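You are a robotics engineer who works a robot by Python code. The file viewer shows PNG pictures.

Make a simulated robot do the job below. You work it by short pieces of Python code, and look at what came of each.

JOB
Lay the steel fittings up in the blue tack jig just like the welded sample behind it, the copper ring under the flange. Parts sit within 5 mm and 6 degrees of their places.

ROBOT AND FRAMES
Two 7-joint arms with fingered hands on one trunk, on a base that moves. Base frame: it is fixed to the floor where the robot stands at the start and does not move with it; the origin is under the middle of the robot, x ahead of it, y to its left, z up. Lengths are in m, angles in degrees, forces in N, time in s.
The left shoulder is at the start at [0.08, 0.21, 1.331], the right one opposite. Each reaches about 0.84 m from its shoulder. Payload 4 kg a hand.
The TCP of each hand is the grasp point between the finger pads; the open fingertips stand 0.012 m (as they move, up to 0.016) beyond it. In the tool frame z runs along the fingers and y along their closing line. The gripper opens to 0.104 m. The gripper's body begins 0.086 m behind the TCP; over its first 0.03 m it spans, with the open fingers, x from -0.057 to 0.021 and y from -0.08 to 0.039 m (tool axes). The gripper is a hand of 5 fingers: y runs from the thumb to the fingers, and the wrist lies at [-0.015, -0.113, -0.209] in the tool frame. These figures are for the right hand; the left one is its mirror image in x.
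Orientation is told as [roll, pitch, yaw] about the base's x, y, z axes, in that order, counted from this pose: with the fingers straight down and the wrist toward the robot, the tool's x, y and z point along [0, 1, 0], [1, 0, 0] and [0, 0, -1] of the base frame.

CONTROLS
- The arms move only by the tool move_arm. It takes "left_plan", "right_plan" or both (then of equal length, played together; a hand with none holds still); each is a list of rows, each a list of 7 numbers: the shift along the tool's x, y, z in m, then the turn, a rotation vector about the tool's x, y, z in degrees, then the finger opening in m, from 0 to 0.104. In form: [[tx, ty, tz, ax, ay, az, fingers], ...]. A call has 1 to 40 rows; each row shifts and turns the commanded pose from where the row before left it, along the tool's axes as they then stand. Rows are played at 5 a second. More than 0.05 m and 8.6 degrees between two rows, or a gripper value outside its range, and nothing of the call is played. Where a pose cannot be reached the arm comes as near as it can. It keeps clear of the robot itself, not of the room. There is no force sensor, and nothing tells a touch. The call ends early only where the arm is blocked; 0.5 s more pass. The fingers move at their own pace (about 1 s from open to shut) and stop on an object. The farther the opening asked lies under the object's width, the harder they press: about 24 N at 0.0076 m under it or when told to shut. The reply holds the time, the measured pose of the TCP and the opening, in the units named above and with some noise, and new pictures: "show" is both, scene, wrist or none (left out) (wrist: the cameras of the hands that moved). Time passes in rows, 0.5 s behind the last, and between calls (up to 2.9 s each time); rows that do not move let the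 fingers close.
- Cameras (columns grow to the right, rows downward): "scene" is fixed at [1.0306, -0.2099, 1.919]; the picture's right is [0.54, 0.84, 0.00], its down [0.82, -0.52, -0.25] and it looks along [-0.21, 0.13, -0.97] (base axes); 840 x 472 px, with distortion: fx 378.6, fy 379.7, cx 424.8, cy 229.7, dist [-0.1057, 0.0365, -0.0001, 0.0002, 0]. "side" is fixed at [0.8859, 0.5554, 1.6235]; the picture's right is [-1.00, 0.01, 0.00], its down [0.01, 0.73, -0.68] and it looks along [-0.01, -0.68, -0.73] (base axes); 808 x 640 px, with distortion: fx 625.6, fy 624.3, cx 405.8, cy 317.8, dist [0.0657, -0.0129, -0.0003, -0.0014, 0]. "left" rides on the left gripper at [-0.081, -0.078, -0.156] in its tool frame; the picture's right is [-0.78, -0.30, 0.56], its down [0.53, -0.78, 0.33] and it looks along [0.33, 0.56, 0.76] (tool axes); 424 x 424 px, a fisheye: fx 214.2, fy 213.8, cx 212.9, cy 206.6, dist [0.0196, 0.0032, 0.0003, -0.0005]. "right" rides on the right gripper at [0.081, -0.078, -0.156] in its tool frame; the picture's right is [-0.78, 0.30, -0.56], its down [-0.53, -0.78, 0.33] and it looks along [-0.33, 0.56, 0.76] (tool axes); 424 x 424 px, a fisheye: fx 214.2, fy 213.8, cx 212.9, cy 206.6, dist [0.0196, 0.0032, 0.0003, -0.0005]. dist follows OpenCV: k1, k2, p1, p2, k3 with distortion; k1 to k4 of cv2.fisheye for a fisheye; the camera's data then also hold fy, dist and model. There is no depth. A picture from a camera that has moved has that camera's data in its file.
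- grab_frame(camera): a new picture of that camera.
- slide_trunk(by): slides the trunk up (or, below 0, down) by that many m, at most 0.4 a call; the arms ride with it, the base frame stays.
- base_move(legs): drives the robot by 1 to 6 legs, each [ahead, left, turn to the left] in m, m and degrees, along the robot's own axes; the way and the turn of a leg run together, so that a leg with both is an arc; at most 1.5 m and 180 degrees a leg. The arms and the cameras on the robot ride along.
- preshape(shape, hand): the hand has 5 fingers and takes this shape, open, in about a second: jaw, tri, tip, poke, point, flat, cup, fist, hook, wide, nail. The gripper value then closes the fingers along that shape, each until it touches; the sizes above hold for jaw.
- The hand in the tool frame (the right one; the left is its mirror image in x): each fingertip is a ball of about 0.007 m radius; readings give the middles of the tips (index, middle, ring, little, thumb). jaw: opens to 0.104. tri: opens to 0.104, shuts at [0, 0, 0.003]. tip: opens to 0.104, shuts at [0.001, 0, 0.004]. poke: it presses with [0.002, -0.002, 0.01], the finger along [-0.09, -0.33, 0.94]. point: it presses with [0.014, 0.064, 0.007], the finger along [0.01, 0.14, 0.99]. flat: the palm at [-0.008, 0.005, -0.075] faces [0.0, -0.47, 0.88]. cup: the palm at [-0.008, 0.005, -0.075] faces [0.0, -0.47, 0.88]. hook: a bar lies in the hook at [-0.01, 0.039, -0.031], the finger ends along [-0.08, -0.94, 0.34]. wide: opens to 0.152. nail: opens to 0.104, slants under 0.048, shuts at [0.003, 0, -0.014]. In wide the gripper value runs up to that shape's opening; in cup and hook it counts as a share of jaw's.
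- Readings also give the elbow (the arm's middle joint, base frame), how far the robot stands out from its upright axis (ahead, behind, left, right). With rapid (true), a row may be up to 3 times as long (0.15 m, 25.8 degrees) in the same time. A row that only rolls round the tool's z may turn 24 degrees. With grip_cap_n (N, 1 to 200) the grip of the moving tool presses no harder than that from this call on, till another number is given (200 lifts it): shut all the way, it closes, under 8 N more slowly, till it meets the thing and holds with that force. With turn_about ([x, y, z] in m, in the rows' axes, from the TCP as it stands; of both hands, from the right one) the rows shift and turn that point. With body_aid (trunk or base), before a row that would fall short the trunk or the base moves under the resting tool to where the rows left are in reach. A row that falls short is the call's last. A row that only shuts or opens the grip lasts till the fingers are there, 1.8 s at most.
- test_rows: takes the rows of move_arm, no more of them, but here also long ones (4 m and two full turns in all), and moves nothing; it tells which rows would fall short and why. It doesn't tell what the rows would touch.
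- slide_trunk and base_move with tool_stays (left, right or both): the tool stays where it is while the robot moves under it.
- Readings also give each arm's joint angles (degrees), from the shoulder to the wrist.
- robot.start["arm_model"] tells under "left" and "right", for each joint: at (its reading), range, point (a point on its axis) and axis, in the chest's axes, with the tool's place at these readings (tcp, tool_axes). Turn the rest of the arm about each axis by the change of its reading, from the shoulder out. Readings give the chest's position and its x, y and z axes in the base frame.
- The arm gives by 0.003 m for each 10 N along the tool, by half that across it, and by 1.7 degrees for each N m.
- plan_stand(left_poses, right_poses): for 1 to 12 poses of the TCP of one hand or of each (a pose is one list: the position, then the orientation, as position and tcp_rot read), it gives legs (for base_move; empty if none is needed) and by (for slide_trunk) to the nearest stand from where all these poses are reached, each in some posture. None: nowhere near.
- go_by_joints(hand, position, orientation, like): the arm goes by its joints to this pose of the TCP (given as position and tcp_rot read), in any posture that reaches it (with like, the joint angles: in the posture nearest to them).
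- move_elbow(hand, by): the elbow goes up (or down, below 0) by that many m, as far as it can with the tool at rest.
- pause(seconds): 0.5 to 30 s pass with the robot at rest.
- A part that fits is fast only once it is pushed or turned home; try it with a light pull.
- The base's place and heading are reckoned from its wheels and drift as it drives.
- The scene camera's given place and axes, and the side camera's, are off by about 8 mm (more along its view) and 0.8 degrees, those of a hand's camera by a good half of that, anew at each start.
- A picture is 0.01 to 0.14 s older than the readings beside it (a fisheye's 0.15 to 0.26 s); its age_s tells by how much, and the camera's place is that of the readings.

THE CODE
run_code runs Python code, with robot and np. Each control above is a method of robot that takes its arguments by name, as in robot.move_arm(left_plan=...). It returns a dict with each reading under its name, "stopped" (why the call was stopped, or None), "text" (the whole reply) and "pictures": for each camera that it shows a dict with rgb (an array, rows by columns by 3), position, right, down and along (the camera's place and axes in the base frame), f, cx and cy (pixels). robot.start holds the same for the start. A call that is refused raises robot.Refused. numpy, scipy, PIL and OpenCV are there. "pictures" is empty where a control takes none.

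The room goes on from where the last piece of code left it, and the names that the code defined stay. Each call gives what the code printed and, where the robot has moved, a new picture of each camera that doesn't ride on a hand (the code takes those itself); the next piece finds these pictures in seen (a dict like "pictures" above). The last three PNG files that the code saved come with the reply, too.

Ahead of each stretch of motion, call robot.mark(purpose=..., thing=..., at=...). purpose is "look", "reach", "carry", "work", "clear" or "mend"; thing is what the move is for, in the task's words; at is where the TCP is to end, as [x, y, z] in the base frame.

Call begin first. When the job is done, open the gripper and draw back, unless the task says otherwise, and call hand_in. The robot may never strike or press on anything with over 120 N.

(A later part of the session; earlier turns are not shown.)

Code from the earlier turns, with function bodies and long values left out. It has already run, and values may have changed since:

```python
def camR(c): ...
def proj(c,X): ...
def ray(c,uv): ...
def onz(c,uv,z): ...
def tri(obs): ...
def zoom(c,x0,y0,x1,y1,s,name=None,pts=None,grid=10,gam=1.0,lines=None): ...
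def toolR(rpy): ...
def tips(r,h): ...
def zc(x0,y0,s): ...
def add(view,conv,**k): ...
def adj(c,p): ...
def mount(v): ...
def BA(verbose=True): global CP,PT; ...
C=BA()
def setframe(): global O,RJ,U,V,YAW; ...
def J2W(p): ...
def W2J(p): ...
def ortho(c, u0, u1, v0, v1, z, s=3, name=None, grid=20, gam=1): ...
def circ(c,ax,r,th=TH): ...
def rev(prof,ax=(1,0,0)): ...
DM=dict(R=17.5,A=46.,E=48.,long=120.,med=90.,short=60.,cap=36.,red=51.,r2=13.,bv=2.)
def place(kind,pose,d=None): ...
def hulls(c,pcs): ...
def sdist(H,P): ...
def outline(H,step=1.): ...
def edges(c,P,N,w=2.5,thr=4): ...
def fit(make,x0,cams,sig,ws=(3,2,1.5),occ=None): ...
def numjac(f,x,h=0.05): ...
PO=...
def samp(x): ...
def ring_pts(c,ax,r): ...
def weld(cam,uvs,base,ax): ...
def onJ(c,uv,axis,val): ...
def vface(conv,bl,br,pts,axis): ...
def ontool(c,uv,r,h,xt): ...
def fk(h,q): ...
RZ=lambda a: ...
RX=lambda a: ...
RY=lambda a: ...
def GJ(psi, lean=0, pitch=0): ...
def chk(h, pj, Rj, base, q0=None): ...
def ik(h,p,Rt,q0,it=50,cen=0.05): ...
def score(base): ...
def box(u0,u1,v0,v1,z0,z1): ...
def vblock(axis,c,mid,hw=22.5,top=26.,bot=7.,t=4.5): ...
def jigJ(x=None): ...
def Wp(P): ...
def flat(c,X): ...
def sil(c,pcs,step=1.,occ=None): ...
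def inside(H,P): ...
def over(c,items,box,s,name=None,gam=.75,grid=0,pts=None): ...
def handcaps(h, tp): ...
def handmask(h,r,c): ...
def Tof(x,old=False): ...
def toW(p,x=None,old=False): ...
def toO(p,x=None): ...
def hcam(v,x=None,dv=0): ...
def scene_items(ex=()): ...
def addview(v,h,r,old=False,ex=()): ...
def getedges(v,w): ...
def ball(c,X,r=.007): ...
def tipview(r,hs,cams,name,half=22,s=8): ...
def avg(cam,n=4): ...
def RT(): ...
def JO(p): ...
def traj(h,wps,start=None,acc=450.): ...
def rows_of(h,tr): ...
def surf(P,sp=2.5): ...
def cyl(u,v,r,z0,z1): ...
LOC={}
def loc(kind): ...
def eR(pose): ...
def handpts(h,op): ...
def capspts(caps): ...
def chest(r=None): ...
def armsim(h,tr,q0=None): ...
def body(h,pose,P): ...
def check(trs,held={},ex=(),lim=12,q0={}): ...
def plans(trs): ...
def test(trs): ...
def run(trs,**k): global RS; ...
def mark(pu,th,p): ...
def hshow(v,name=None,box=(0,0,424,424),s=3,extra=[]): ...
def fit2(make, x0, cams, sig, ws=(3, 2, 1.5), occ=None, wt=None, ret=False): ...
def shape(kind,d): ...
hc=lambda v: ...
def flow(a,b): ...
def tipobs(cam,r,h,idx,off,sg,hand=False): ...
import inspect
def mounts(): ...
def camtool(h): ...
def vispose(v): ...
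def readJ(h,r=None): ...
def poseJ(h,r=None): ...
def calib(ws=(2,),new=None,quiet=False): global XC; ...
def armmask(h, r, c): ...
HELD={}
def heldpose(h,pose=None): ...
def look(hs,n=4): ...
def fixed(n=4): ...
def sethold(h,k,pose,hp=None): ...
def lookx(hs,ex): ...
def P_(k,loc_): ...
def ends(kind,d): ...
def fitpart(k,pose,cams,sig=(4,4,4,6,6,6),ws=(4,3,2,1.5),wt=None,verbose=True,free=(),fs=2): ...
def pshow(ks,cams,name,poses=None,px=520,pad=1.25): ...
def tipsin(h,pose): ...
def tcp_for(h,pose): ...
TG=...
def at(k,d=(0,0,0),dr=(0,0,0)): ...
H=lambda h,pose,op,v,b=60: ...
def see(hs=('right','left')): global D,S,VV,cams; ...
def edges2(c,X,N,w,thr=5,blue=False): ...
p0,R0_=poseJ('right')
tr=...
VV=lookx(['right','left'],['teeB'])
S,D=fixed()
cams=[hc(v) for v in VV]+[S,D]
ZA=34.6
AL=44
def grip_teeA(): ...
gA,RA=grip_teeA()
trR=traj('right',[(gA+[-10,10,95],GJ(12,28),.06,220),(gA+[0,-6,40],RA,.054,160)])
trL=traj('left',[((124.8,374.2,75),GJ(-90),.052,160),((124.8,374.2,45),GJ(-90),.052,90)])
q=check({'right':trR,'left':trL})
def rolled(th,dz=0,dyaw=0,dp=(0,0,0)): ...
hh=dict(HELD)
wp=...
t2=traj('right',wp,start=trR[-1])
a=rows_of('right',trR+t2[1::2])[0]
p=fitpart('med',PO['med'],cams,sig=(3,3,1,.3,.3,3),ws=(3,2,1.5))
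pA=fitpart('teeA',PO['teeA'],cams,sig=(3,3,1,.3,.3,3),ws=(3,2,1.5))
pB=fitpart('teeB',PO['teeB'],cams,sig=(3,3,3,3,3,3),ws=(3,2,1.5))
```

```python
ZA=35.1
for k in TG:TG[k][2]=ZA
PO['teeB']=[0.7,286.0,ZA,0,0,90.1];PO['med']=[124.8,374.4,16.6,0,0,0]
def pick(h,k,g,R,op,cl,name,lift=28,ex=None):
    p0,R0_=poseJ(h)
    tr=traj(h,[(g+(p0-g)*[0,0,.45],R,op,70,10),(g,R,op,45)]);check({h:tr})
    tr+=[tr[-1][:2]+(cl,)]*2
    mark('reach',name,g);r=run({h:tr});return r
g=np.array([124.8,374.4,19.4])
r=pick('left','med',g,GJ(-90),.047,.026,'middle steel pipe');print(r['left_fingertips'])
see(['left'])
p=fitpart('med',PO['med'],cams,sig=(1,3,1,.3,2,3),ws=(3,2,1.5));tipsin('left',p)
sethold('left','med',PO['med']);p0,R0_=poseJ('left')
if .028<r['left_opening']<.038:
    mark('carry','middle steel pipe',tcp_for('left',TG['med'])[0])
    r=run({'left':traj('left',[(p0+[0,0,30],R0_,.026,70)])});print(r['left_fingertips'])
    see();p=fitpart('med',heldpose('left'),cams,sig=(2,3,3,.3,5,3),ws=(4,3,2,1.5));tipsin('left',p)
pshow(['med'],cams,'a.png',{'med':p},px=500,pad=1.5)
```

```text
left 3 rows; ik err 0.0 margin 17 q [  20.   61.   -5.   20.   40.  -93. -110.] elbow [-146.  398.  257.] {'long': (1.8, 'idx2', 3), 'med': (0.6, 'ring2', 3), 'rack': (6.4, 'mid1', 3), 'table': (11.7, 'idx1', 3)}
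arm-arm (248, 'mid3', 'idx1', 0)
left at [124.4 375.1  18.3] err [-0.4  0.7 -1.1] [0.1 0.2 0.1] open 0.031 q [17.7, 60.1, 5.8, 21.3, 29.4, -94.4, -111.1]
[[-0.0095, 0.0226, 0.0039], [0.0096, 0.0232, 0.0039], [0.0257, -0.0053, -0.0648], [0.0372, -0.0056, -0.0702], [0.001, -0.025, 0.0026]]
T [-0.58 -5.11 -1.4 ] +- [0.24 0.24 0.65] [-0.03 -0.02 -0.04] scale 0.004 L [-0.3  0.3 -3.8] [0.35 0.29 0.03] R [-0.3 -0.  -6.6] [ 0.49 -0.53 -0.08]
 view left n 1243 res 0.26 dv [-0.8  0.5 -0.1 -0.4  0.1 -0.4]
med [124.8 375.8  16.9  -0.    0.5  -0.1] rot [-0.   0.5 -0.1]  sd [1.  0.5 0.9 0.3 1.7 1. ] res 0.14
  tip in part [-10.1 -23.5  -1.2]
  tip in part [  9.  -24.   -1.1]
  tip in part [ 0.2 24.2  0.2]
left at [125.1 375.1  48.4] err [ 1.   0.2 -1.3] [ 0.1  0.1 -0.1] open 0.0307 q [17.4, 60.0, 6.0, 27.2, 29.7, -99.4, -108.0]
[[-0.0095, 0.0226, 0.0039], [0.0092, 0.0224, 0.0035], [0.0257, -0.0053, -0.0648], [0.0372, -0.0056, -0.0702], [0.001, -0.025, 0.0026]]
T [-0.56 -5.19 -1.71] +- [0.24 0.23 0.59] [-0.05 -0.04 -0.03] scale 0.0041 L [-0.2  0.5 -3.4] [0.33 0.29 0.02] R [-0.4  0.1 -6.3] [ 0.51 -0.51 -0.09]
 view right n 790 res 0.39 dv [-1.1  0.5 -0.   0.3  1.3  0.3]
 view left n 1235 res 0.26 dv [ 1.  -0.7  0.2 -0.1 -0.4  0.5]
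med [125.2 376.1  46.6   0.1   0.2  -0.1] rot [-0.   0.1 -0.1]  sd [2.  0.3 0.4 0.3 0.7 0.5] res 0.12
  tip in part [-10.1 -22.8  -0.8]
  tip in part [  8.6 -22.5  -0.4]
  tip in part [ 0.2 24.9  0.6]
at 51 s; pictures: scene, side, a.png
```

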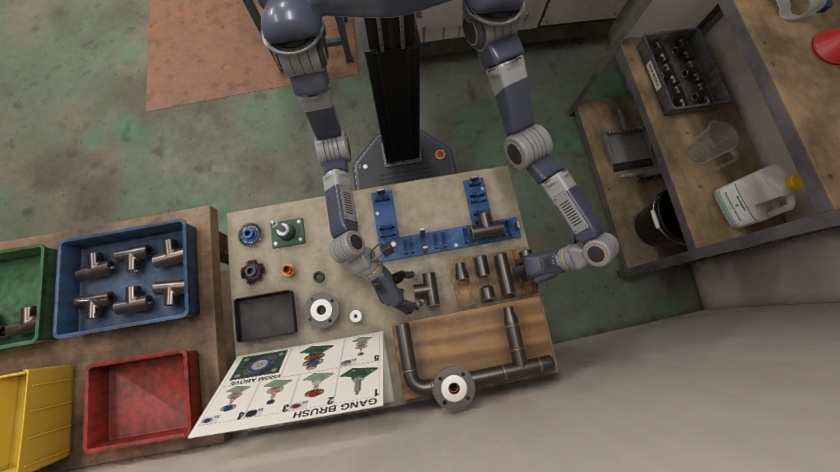

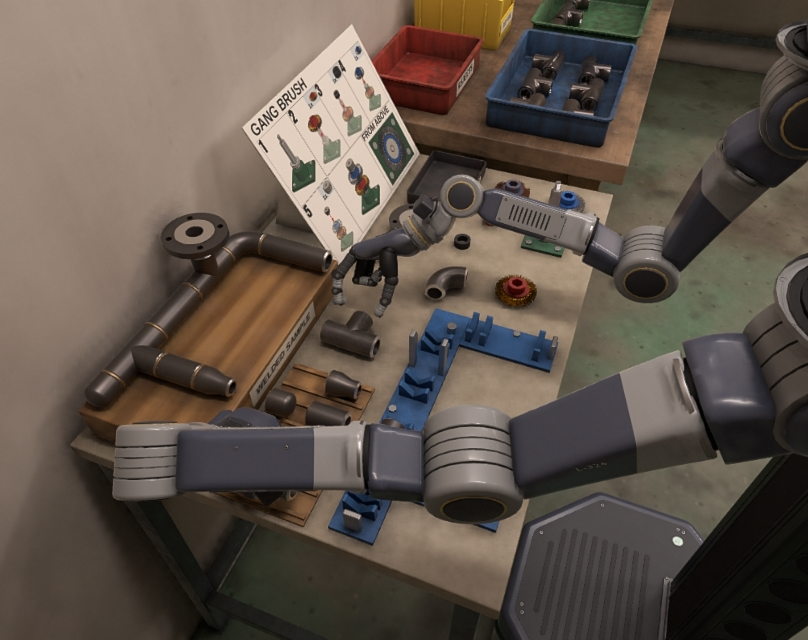

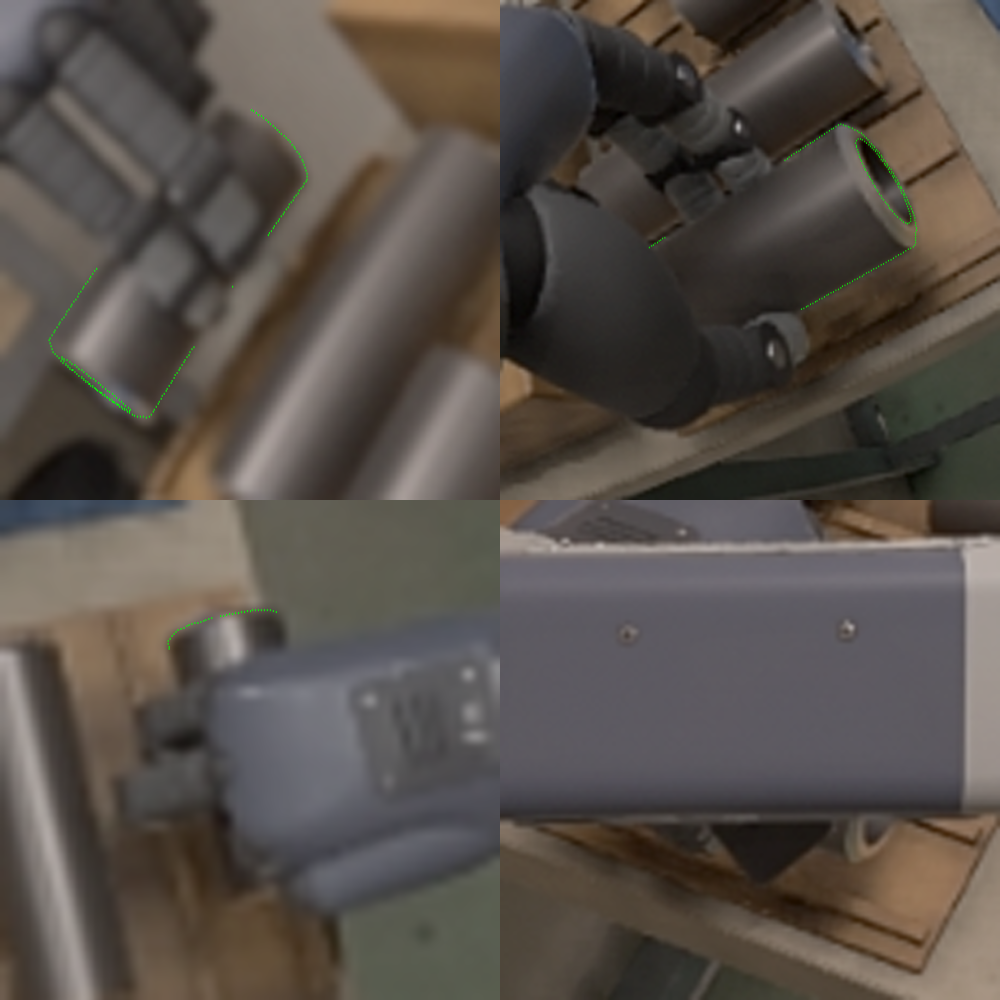

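```python
src=inspect.getsource(fitpart) if False else None
fitpart.__code__=fitpart.__code__.replace(co_consts=tuple(0.13 if (isinstance(c,float) and c==0.22) else c for c in fitpart.__code__.co_consts))
p=fitpart('med',heldpose('left'),cams,sig=(2,3,3,.3,5,3),ws=(3,2,1.5));sethold('left','med',p)
TG['med'][1]=286-47.8-45-1.2
wp=[H('left',[112,360,88,0,0,8],.026,130,30),H('left',at('med',(8,0,55),(0,0,-4)),.026,200,40),H('left',at('med',(0,-4,30)),.026,110,15),H('left',at('med',(0,-4,9)),.026,60)]
tr=traj('left',wp);check({'left':tr},held=HELD)
mark('carry','middle steel pipe',tcp_for('left',TG['med'])[0])
t=robot.test_rows(**plans({'left':tr})[0])['text'];print(t[:60])
if t.startswith('every'):
    r=run({'left':tr});see()
    p=fitpart('med',heldpose('left'),cams,sig=(2,3,3,2,.3,3),ws=(4,3,2,1.5));tipsin('left',p);print(heldpose('left').round(1))
    pB=fitpart('teeB',PO['teeB'],cams,sig=(2,2,1,1,1,1),ws=(2,1.5))
    pshow(['med','teeB'],cams,'a.png',{'med':p,'teeB':pB},px=700,pad=1.1)
```

```text
med [124.6 376.2  46.7   0.    0.2  -0.3] rot [-0.   0.1 -0.3]  sd [0.2 0.3 0.4 0.3 0.5 0.4] res 0.14
left 17 rows; ik err 0.0 margin 13 q [ 20.  11. -47. 105. -10. -80.  29.] elbow [-345.  341.  125.] {'held-teeB': (5.1, 15), 'held-jig': (7.8, 17)}
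arm-arm (119, 'cam', 'cam', 15)
every row is in reach
left fingertips at the last pose, as n
left at [  1.3 187.3  44.8] err [ 0.8 -0.5 -2.4] [0.  0.1 0.2] open 0.0307 q [-25.7, 7.7, 3.8, 104.7, -14.0, -78.0, 20.9]
T [-0.43 -5.12 -1.8 ] +- [0.22 0.21 0.54] [-0.08 -0.01 -0.02] scale 0.0047 L [-0.7  0.7 -3.7] [0.33 0.25 0.  ] R [-0.3  0.1 -6.4] [ 0.51 -0.51 -0.13]
 view right n 642 res 0.3 dv [-0.   0.2 -0.9  0.3  0.6  0.3]
 view left n 855 res 0.3 dv [-1.3  0.3 -2.7  0.2 -0.2  0.3]
med [ -0.9 187.9  44.2   0.1  -1.   91.3] rot [ 1. -0.  1.]  sd [0.1 0.1 0.2 0.3 0.3 0.2] res 0.25
  tip in part [ -8.7 -22.7  -1.1]
  tip in part [  7.8 -23.6  -1. ]
  tip in part [ 0.1 23.9  0.1]
[  0.1 187.   43.7   0.1  -0.   90.2]
teeB [ -0.6 285.5  35.5  -1.3  -0.4  89.9] rot [ 0.4 -1.3 -0.2]  sd [0.1 0.2 0.4 0.5 0.7 0.2] res 0.33
at 54 s; pictures: scene, side, a.png
```

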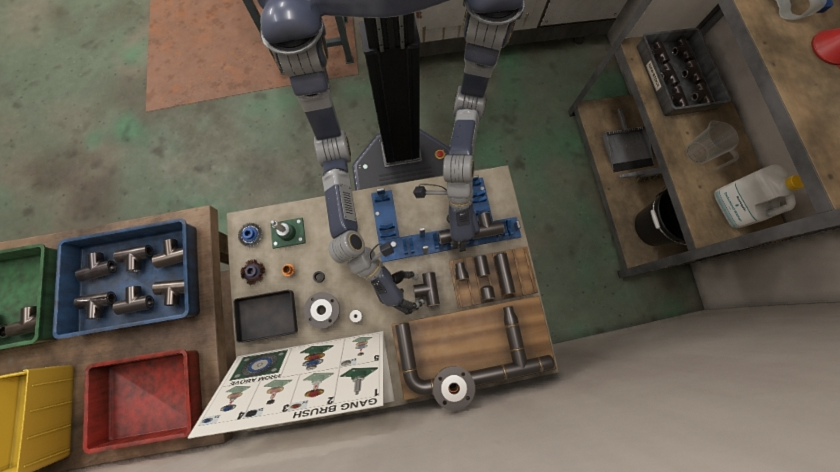

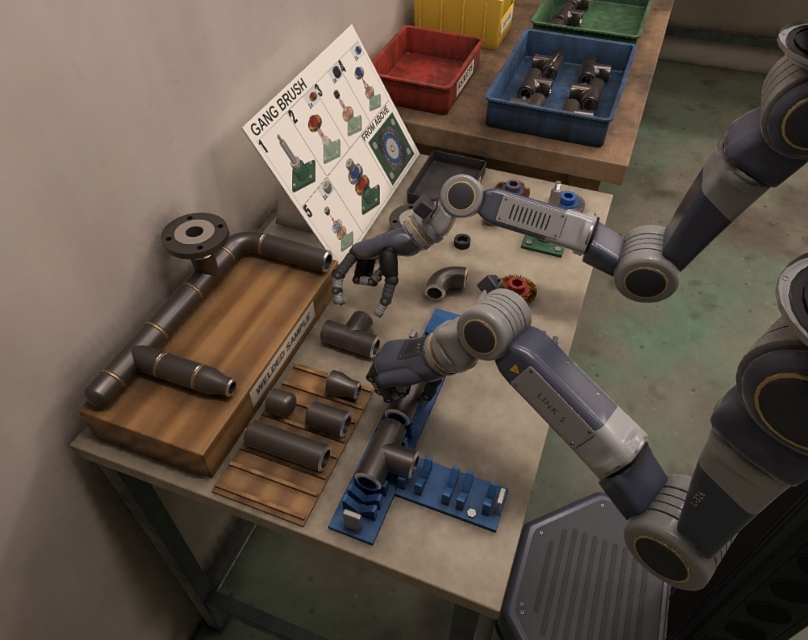

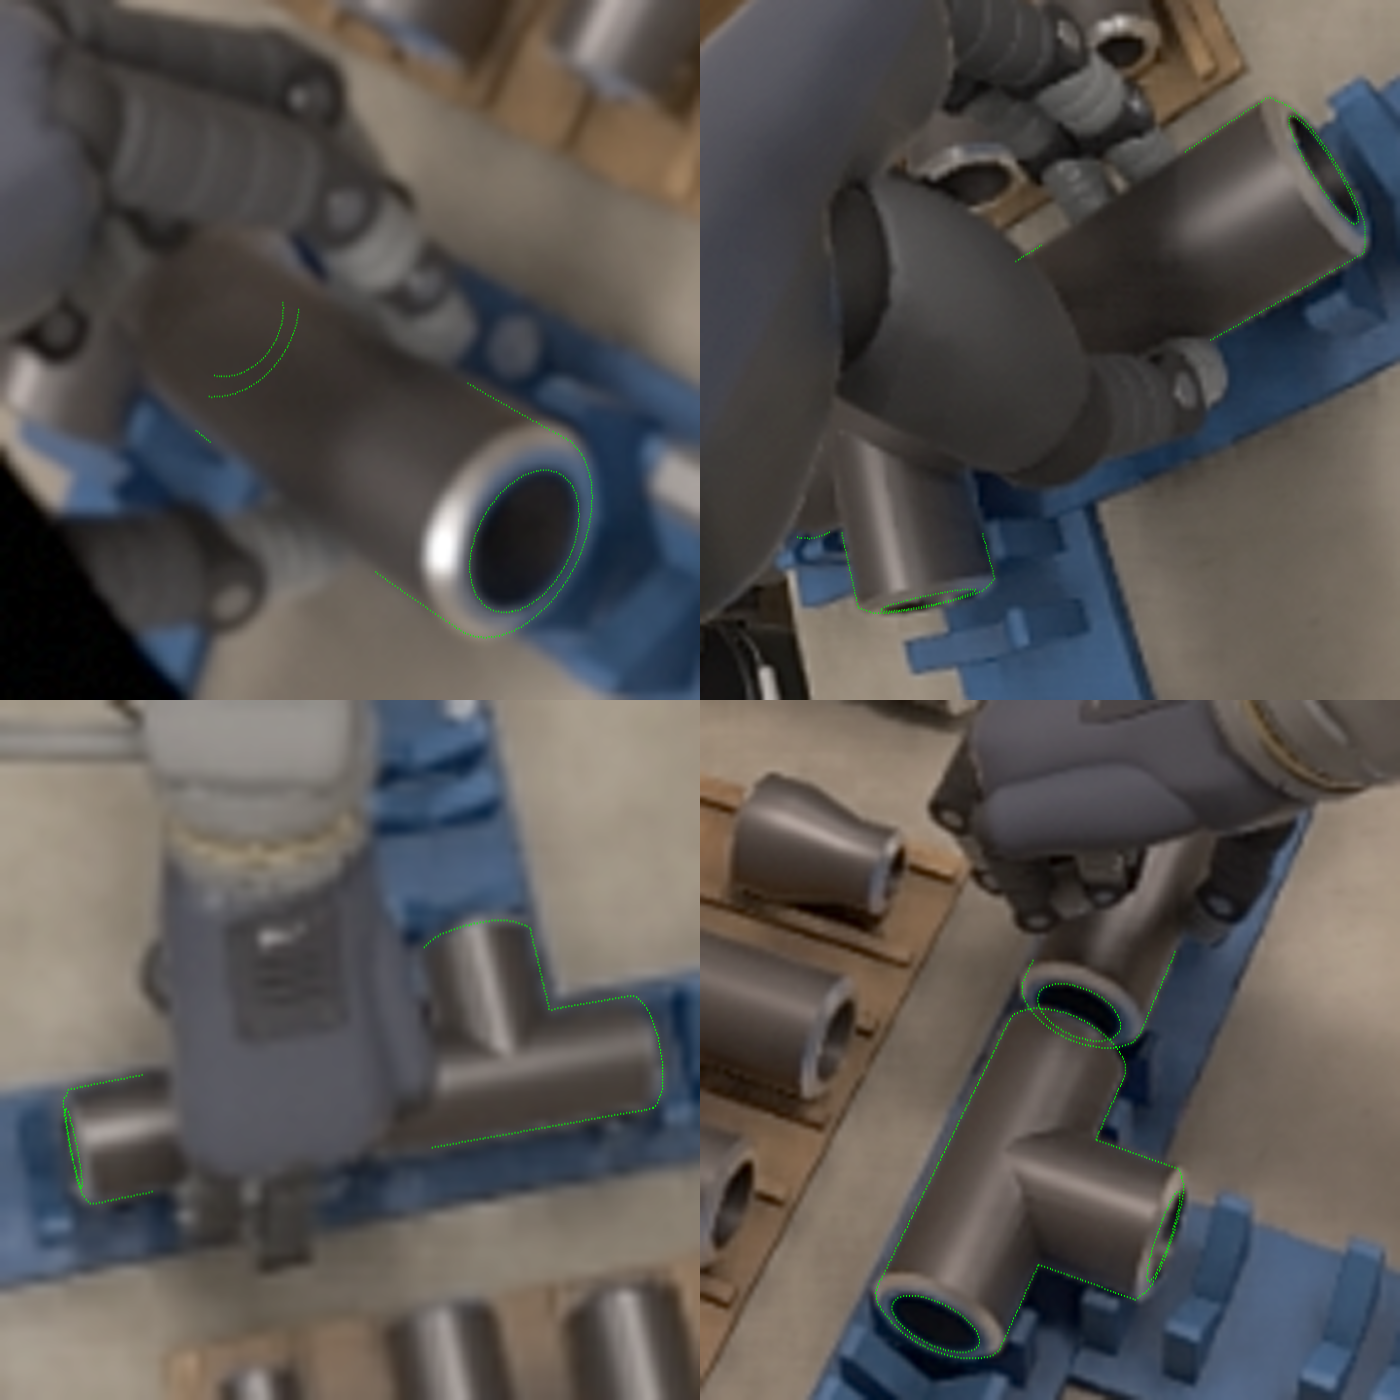

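```python
PO['teeB']=[0.3,285.8,ZA,0,0,90]
sethold('left','med',[-0.6,187.7,44.1,0,-0.4,90.8]);TG['med'][1]=191.9
wp=[H('left',at('med',(0,0,4)),.026,30,3),H('left',at('med',(0,0,-.3)),.026,25)]
tr=traj('left',wp);g,Rg=tr[-1][:2]
mark('carry','middle steel pipe',g);r=run({'left':tr+[(g,Rg,.026),(g,Rg,.052)]})
HELD.clear();PO['med']=list(TG['med'])
gC=np.array([177,251,20.0])
tr=traj('left',[(g+[0,0,45],Rg,.052,120,25),(gC+[-40,0,85],GJ(70),.050,220,50),(gC+[0,0,50],GJ(90),.048,150,20),(gC+[0,0,27],GJ(90),.048,90)],start=(g,Rg,.052))
check({'left':tr});test({'left':tr})
check({'left':traj('left',[(gC,GJ(90),.047,50)],start=tr[-1])},q0={'left':armsim('left',tr)[-1][0]})
VV=lookx(['right','left'],['med']);S,D=fixed();cams=[hc(v) for v in VV]+[S,D]
p=fitpart('med',TG['med'],cams,sig=(2,3,3,2,.3,3),ws=(3,2,1.5))
```

```text
left at [  1.  190.9  37.5] err [-0.1 -0.1  0. ] [-0.1  0.3 -0. ] open 0.0513 q [-24.7, 6.8, 4.5, 103.9, -12.2, -75.8, 19.3]
left 17 rows; ik err 0.0 margin 7 q [-21.  71.  48.   9. -81. -88. 109.] elbow [-128.  196.  310.] {'med': (-0.1, 'ring2', 0), 'teeB': (10.9, 'lit2', 0)}
arm-arm (62, 'cam', 'cam', 7)
every row is in reach
left fingertips at the last pose, as now bent (base frame): [[1.08, 0.026, 0.87], [1.064, 0.033, 0.87], [1.034, 0.002, 0.929], [1.022, 0.006, 0.936], [1.045, -0.032, 0.872]]
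left 3 rows; ik err 31.4 margin 0 q [-17.  72.  43.   2. -79. -85. 115.] elbow [-119.  214.  314.] {'long': (1.5, 'idx2', 3), 'cap': (3.0, 'th1', 3), 'rack': (7.1, 'mid1', 3)}
arm-arm (86, 'fore', 'cam', 1)
T [-0.42 -5.09 -1.79] +- [0.21 0.2  0.51] [-0.09 -0.   -0.01] scale 0.0048 L [-0.8  0.8 -3.8] [ 0.33  0.24 -0.  ] R [-0.2  0.1 -6.4] [ 0.52 -0.5  -0.13]
 view right n 682 res 0.32 dv [ 0.   0.2 -0.8  0.3  0.5  0.3]
 view left n 872 res 0.27 dv [-0.3 -0.3 -0.7 -0.5 -0.2 -0. ]
med [  0.8 192.7  33.4  -0.    0.5  89.6] rot [-0.5  0.  -0.4]  sd [0.1 0.1 0.3 0.4 0.3 0.2] res 0.32
at 58 s; pictures: scene, side
```

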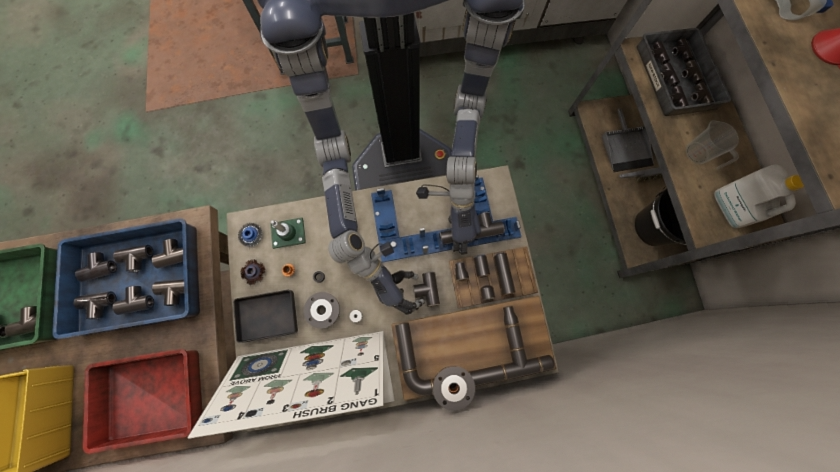

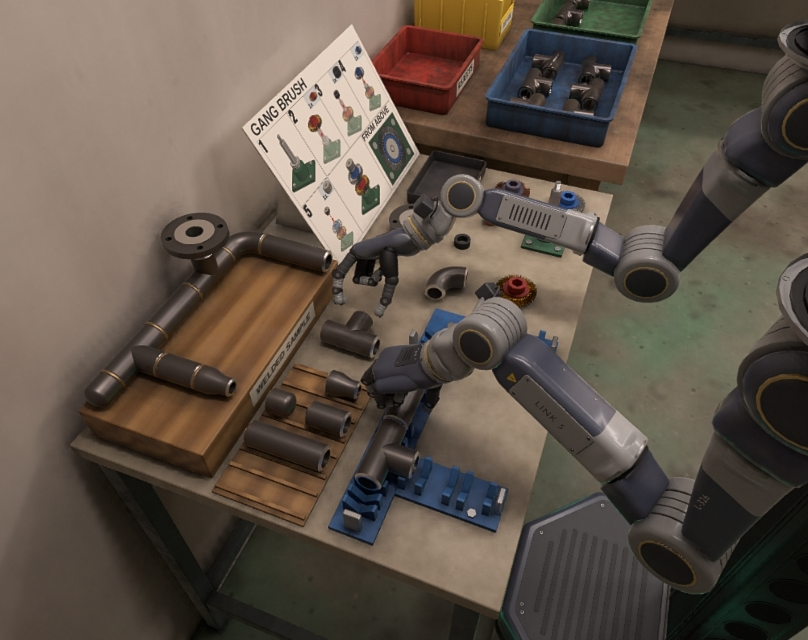

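```python
PO['med']=[0.4,192.4,34.2,0,0,90]
RC=GJ(90,-8);gC=np.array([177,251,16.8])-3.3*RC[:,2]+[0,0,.3];g,Rg=poseJ('left')
tr=traj('left',[(g+[0,0,45],Rg,.052,120,25),(gC+[-40,0,80],GJ(68,-8),.050,220,50),(gC+[0,0,48],RC,.048,150,20),(gC+[0,0,26],RC,.048,90)])
q=check({'left':tr});t2=traj('left',[(gC,RC,.047,50)],start=tr[-1]);check({'left':t2},q0=q)
t=robot.test_rows(**plans({'left':tr+t2[1:]})[0])['text'];print(t[:200])
if t.startswith('every'):
    mark('reach','steel cap',gC);r=run({'left':tr});see()
    p=fitpart('cap',PO['cap'],cams,sig=(2,2,1,.3,1,2),ws=(3,2,1.5));tipsin('left',p);pshow(['cap'],cams,'a.png',{'cap':p},px=500,pad=2)
    for k in('med','teeB'):fitpart(k,PO[k],cams,sig=(2,3,3,1,1,1),ws=(3,2,1.5))
    pshow(['med','teeB'],cams,'b.png',px=700,pad=1.1)
```

```text
left 17 rows; ik err 0.0 margin 26 q [-30.  62.  48.  30. -80. -84. 105.] elbow [-166.  167.  270.] {'teeB': (11.6, 'lit2', 0), 'med': (1.6, 'ring2', 0)}
arm-arm (71, 'fore', 'cam', 17)
left 3 rows; ik err 0.0 margin 23 q [-29.  62.  50.  25. -82. -81. 109.] elbow [-163.  173.  269.] {'long': (1.1, 'mid2', 3), 'cap': (3.1, 'th1', 3), 'rack': (6.3, 'mid1', 3), 'short': (5.6, 'lit2', 3), 'table': (11.5, 'mid1', 3)}
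arm-arm (68, 'fore', 'cam', 3)
every row is in reach
left fingertips at the last pose, as now bent (base frame): [[1.081, 0.026, 0.844], [1.065, 0.033, 0.841], [1.027, 0.005, 0.898], [1.015, 0.009, 0.903], [1.046, -0.032, 0.843]]
left at [177.6 251.4  44. ] err [ 1.   0.4 -2.3] [ 0.3  0.1 -0.3] open 0.0483 q [-22.6, 58.1, 15.4, 29.5, -50.9, -90.1, 108.6]
T [-0.46 -5.04 -1.83] +- [0.21 0.19 0.49] [-0.08 -0.   -0.01] scale 0.0051 L [-0.7  0.8 -4. ] [0.34 0.25 0.  ] R [-0.2  0.1 -6.5] [ 0.52 -0.49 -0.12]
 view right n 845 res 0.33 dv [ 0.1  0.1 -0.7  0.2  0.3  0.3]
 view left n 315 res 0.55 dv [-0.1 -0.1 -1.1  0.4  0.3  0.3]
cap [ 173.3  249.1   18.     0.     0.3 -179.2] rot [-0.  -0.3  0.8]  sd [0.2 0.3 0.5 0.3 0.7 0.7] res 0.34
  tip in part [-14.5 -32.6  25.4]
  tip in part [  3.1 -33.   22.7]
  tip in part [-4.7 30.2 25. ]
med [  1.  192.2  34.6  -0.    0.3  89.7] rot [-0.3 -0.  -0.3]  sd [0.1 0.2 0.2 0.3 1.  0.2] res 0.39
teeB [ -0.3 285.1  34.7  -1.1  -0.6  89.7] rot [ 0.6 -1.1 -0.3]  sd [0.2 0.3 0.5 0.5 0.7 0.2] res 0.31
at 61 s; pictures: scene, side, a.png, b.png
```

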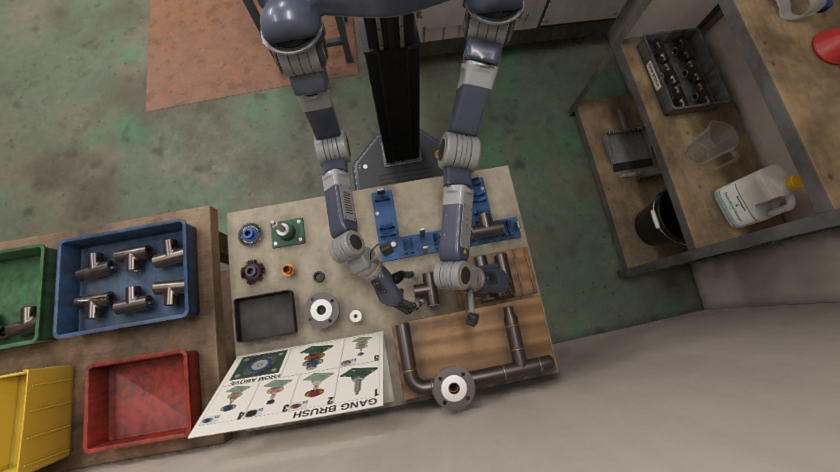

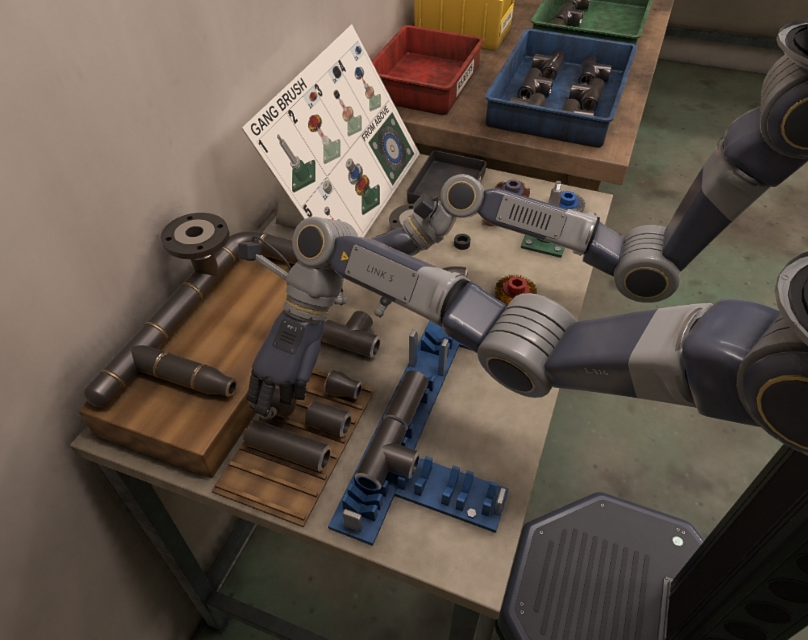

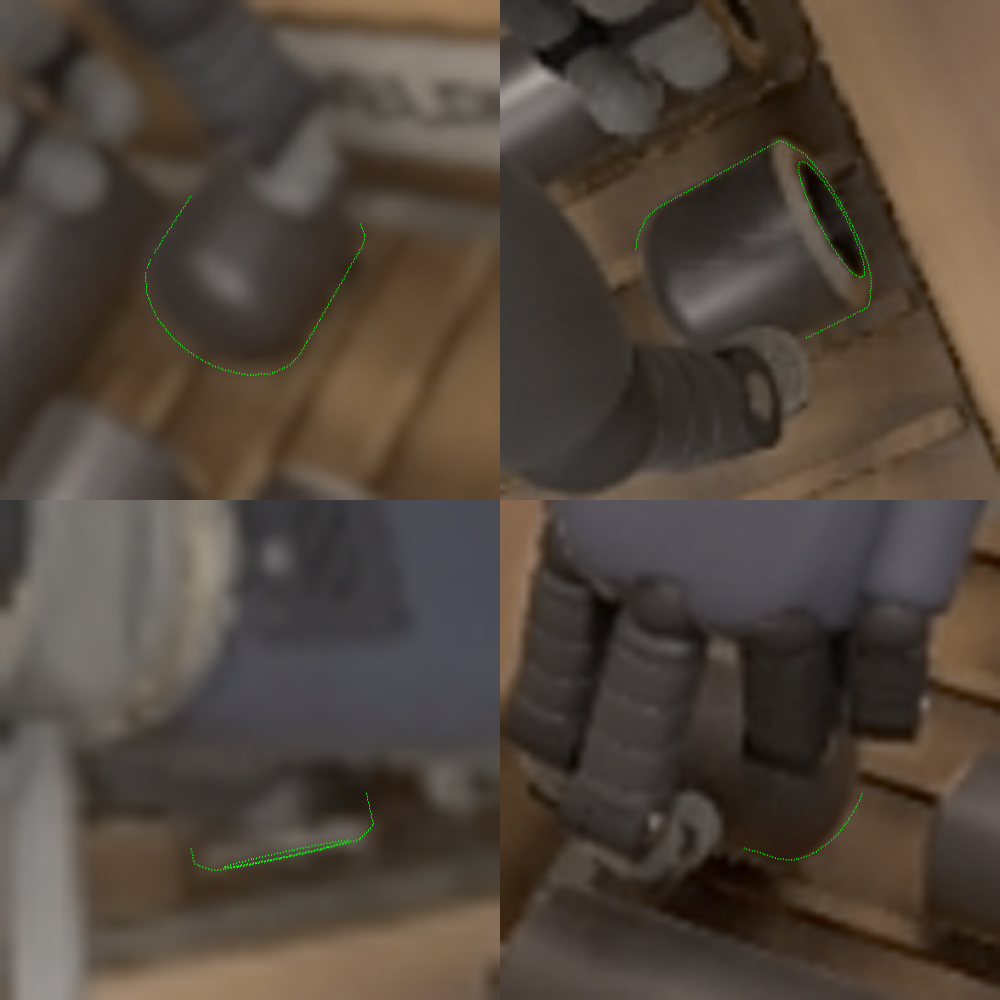

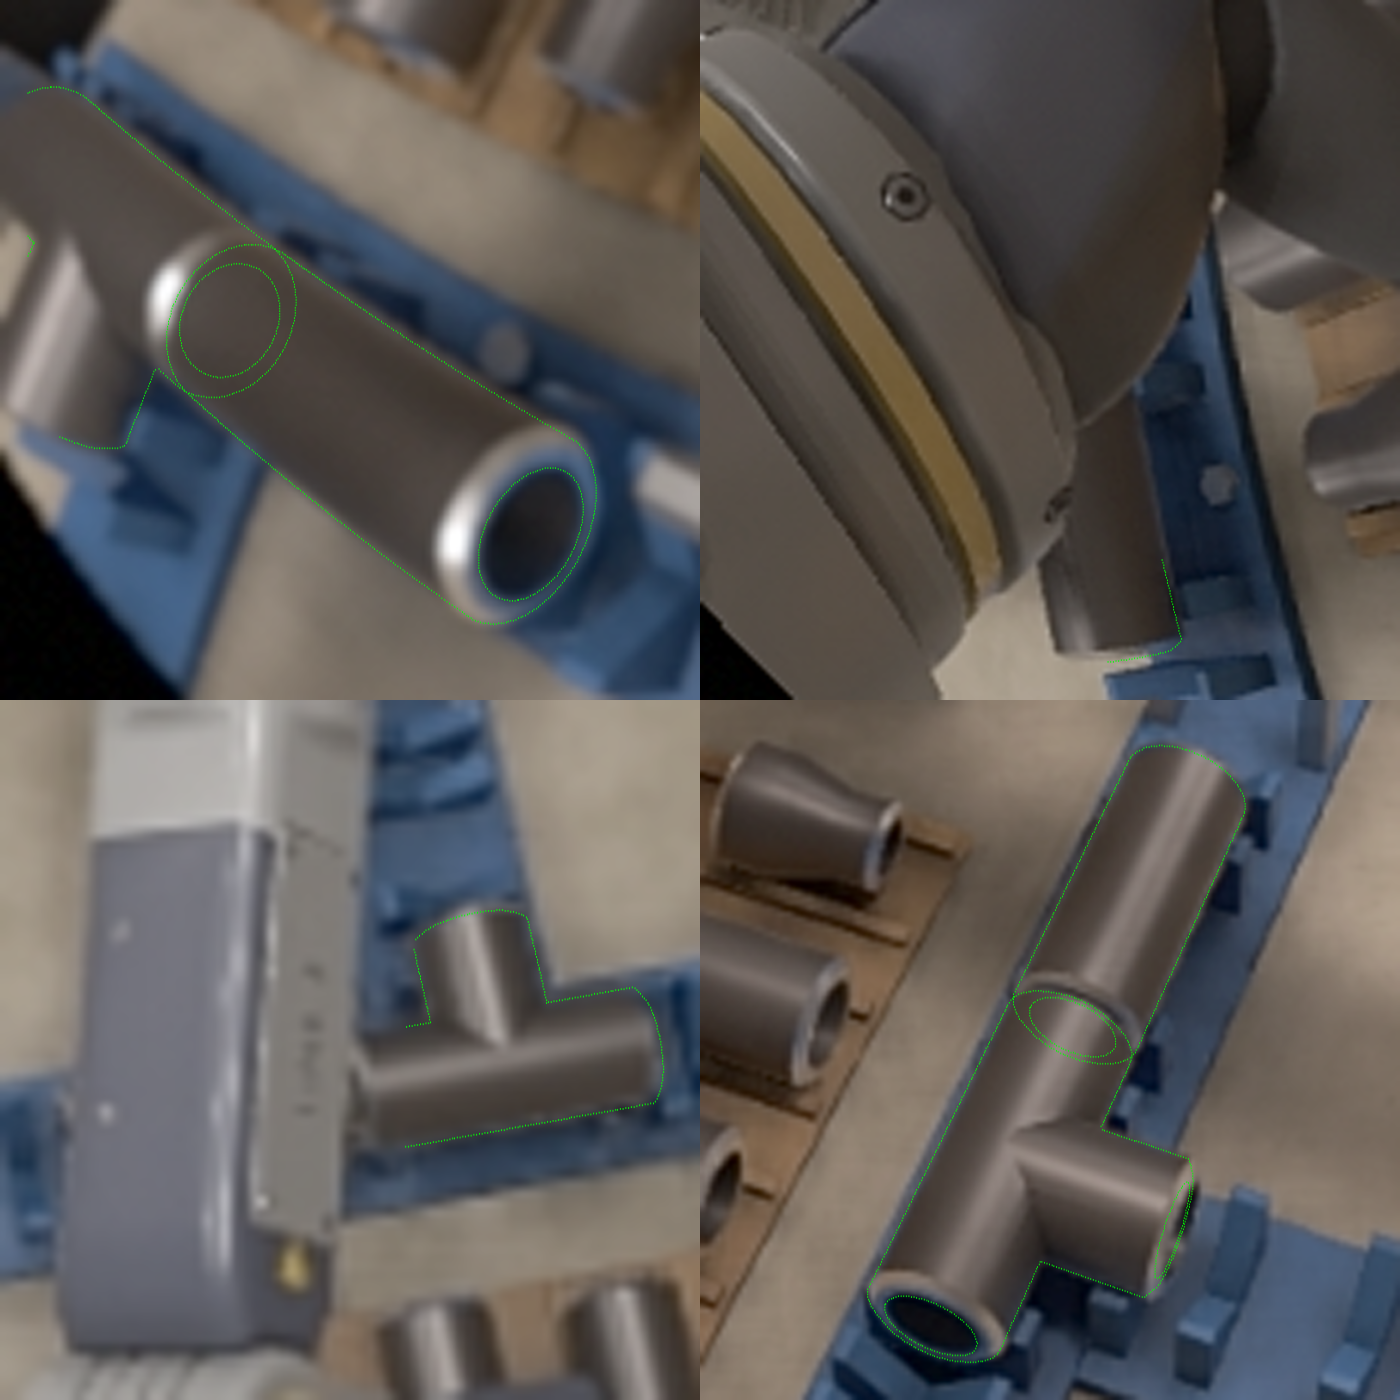

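```python
ZA=34.6
for k in TG:TG[k][2]=ZA
PO['teeB']=[0.3,285.6,ZA,0,0,90];PO['med']=[0.5,192.3,ZA,0,0,90]
DM['dome']=11.
p=fitpart('cap',[174.5,250,17,0,0,180],cams+[C['S'],C['D']],sig=(2,2,1,.3,1,2),ws=(3,2,1.5),free=('cap','dome'))
p=fitpart('cap',[174.5,250,17,0,0,180],cams[1:2],sig=(2,2,.5,.3,1,2),ws=(3,2,1.5),free=('cap','dome'));tipsin('left',p)
p0,R0_=poseJ('left');g=np.array([176.2,250.2,20.5]);print(p0,g)
r=pick('left','cap',g,RC,.048,.026,'steel cap');print(r['left_fingertips'])
sethold('left','cap',[174.5,250.2,17,0,0,180],(g,RC));p0,R0_=poseJ('left')
if .028<r['left_opening']<.038:
    mark('carry','steel cap',tcp_for('left',TG['cap'])[0])
    r=run({'left':traj('left',[(p0+[-2,0,36],R0_,.026,80)])});print(r['left_fingertips'])
    see();p=fitpart('cap',heldpose('left'),cams,sig=(2,3,3,.3,5,3),ws=(4,3,2,1.5),free=('cap','dome'));tipsin('left',p)
pshow(['cap'],cams,'a.png',{'cap':p},px=500,pad=2)
```

```text
cap [ 174.   250.5   16.2   -0.     0.  -179.6] rot [ 0.  -0.   0.4] {'cap': np.float64(38.1), 'dome': np.float64(11.1)} sd [0.2 0.2 0.3 0.3 0.7 0.7 0.5 1.2] res 0.23
cap [ 173.7  249.8   16.9   -0.     0.  -179.2] rot [ 0.  -0.   0.8] {'cap': np.float64(39.0), 'dome': np.float64(11.6)} sd [0.5 0.4 0.5 0.3 0.7 0.8 0.9 1.7] res 0.13
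  tip in part [-13.9 -32.   26.6]
  tip in part [  3.7 -32.3  23.7]
  tip in part [-4.2 30.9 26.1]
[177.70419712 251.26892281  45.76768592] [176.2 250.2  20.5]
left 3 rows; ik err 0.0 margin 24 q [-25.  58.  26.  26. -60. -85. 110.] elbow [-161.  199.  250.] {'long': (1.5, 'mid2', 3), 'cap': (3.8, 'idx1', 3), 'rack': (6.4, 'mid1', 3), 'short': (5.7, 'lit2', 3), 'table': (11.6, 'mid1', 3)}
arm-arm (72, 'fore', 'cam', 3)
left at [175.7 249.9  19.6] err [-0.5 -0.3 -0.9] [-0.3 -0.2  0.1] open 0.0324 q [-22.1, 57.8, 15.4, 25.2, -50.5, -86.7, 112.2]
[[-0.0082, 0.0241, 0.0029], [0.009, 0.0232, 0.0042], [0.0257, -0.0073, -0.0631], [0.0359, -0.0081, -0.0679], [-0.0012, -0.0228, 0.0022]]
left at [172.8 249.   55.7] err [-1.  -0.9  0.1] [0.1 0.  0.1] open 0.0323 q [-23.4, 56.9, 15.2, 34.3, -50.1, -92.5, 106.9]
[[-0.0079, 0.0239, 0.0045], [0.0085, 0.0241, 0.0038], [0.0255, -0.0037, -0.0663], [0.0368, -0.006, -0.0688], [0.0001, -0.0237, 0.0017]]
T [-0.51 -5.   -1.87] +- [0.2  0.18 0.47] [-0.07 -0.01 -0.01] scale 0.0053 L [-0.6  0.9 -4. ] [0.34 0.25 0.02] R [-0.2  0.  -6.5] [ 0.53 -0.48 -0.11]
 view right n 769 res 0.35 dv [-0.   0.2 -0.9  0.3  0.6  0.5]
 view left n 396 res 0.41 dv [ 0.9  0.3 -0.3  0.2 -0.5  0.2]
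cap [170.4 249.   52.8   0.2   0.5 179.7] rot [ 0.  -0.2 -0.5] {'cap': np.float64(39.8), 'dome': np.float64(11.0)} sd [0.5 0.6 1.  0.3 0.8 0.8 0.8 1.7] res 0.14
  tip in part [-11.5 -23.5   0.9]
  tip in part [  4.8 -23.6  -0.6]
  tip in part [-3.7 24.1  2.6]
at 65 s; pictures: scene, side, a.png
```

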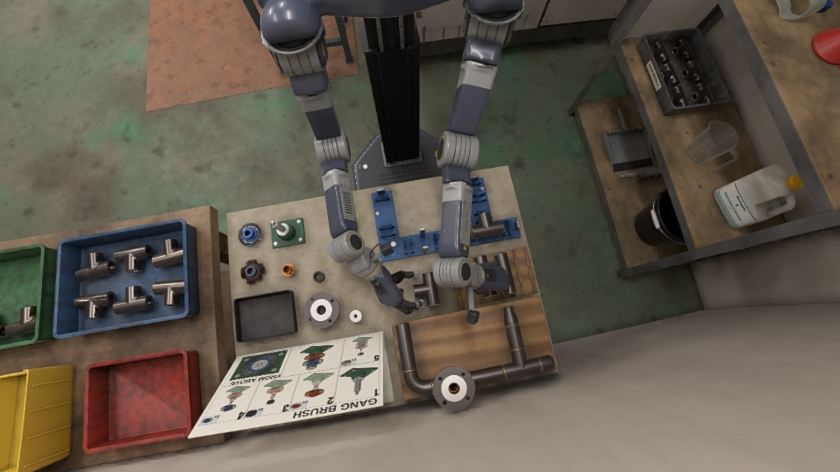

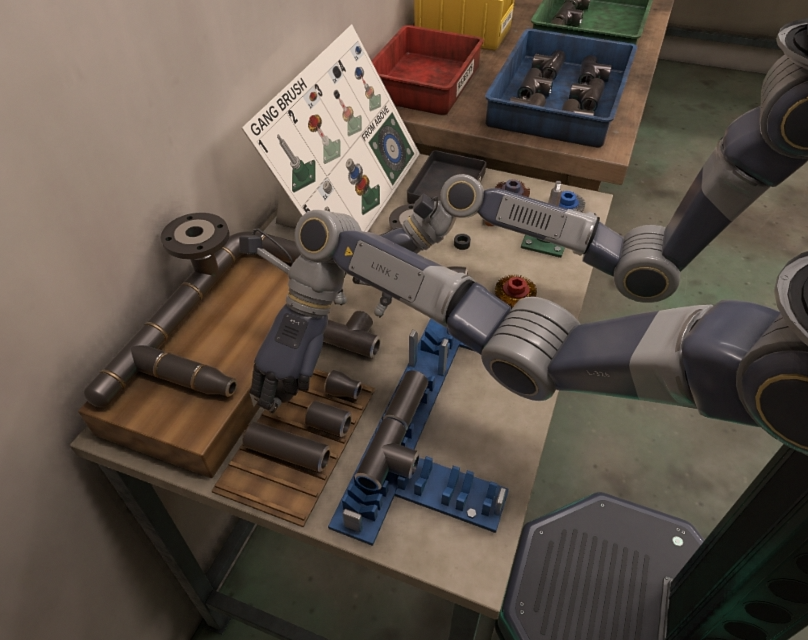

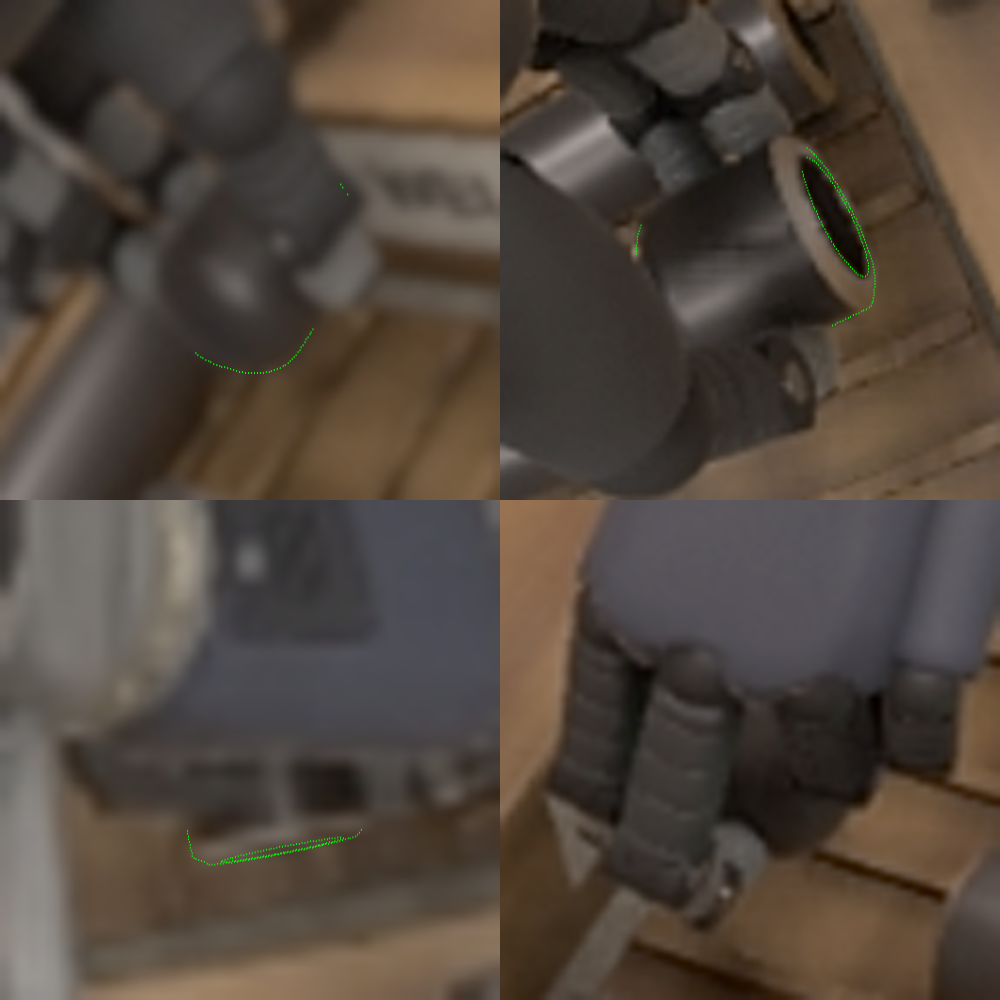

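```python
DM['cap']=38.5;LOC.clear()
sethold('left','cap',[171.0,249,52.8,0,0,179.8]);TG['cap'][1]=354.0
wp=[H('left',[135,275,88,0,0,165],.026,140,30),H('left',at('cap',(20,0,52),(0,0,5)),.026,200,35),H('left',at('cap',(0,.8,29)),.026,80)]
tr=traj('left',wp);check({'left':tr},held=HELD)
t=robot.test_rows(**plans({'left':tr})[0])['text'];print(t[:60])
mark('carry','steel cap',tcp_for('left',TG['cap'])[0])
if t.startswith('every'):
    r=run({'left':tr});see()
    p=fitpart('cap',heldpose('left'),cams,sig=(2,3,3,2,.3,3),ws=(4,3,2,1.5));tipsin('left',p);print(heldpose('left').round(1))
    pB=fitpart('teeB',PO['teeB'],cams,sig=(2,2,1,1,1,1),ws=(2,1.5))
    pshow(['cap'],cams,'a.png',{'cap':p},px=600,pad=2.2)
```

```text
left 16 rows; ik err 0.0 margin 23 q [-33.  13.  58. 109.  10. -85. -22.] elbow [-340.  263.  128.] {'held-teeB': (2.4, 16)}
arm-arm (76, 'fore', 'cam', 0)
every row is in reach
left fingertips at the last pose, as n
left at [ -0.6 354.   67.2] err [-0.5  2.  -0.7] [ 0.  -0.1 -0.2] open 0.0323 q [-1.5, 8.4, 21.6, 108.0, 15.6, -82.8, -15.2]
T [-0.56 -5.04 -1.9 ] +- [0.2  0.18 0.45] [-0.06 -0.01 -0.01] scale 0.0052 L [-0.6  0.7 -4.1] [0.35 0.25 0.02] R [-0.3  0.1 -6.5] [ 0.52 -0.47 -0.11]
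 view right n 883 res 0.32 dv [-0.5  0.2  0.2  0.2  0.4  0. ]
 view left n 864 res 0.37 dv [-0.8 -1.1 -0.5 -0.1  0.2  0.9]
cap [  0.6 354.8  65.4  -0.1   1.3  90.3] rot [-1.3  0.   0.4]  sd [0.6 0.3 1.2 0.9 0.3 0.9] res 0.25
  tip in part [-10.8 -24.4  -0.8]
  tip in part [  6.4 -24.2  -2.5]
  tip in part [-3.3 24.2 -0.2]
[  1.1 356.   63.6  -0.1  -0.   89.9]
teeB [ -0.1 285.3  31.3   0.7  -0.1  90.2] rot [0.1 0.7 0.2]  sd [0.2 0.3 0.4 0.6 0.7 0.3] res 0.34
at 68 s; pictures: scene, side, a.png
```

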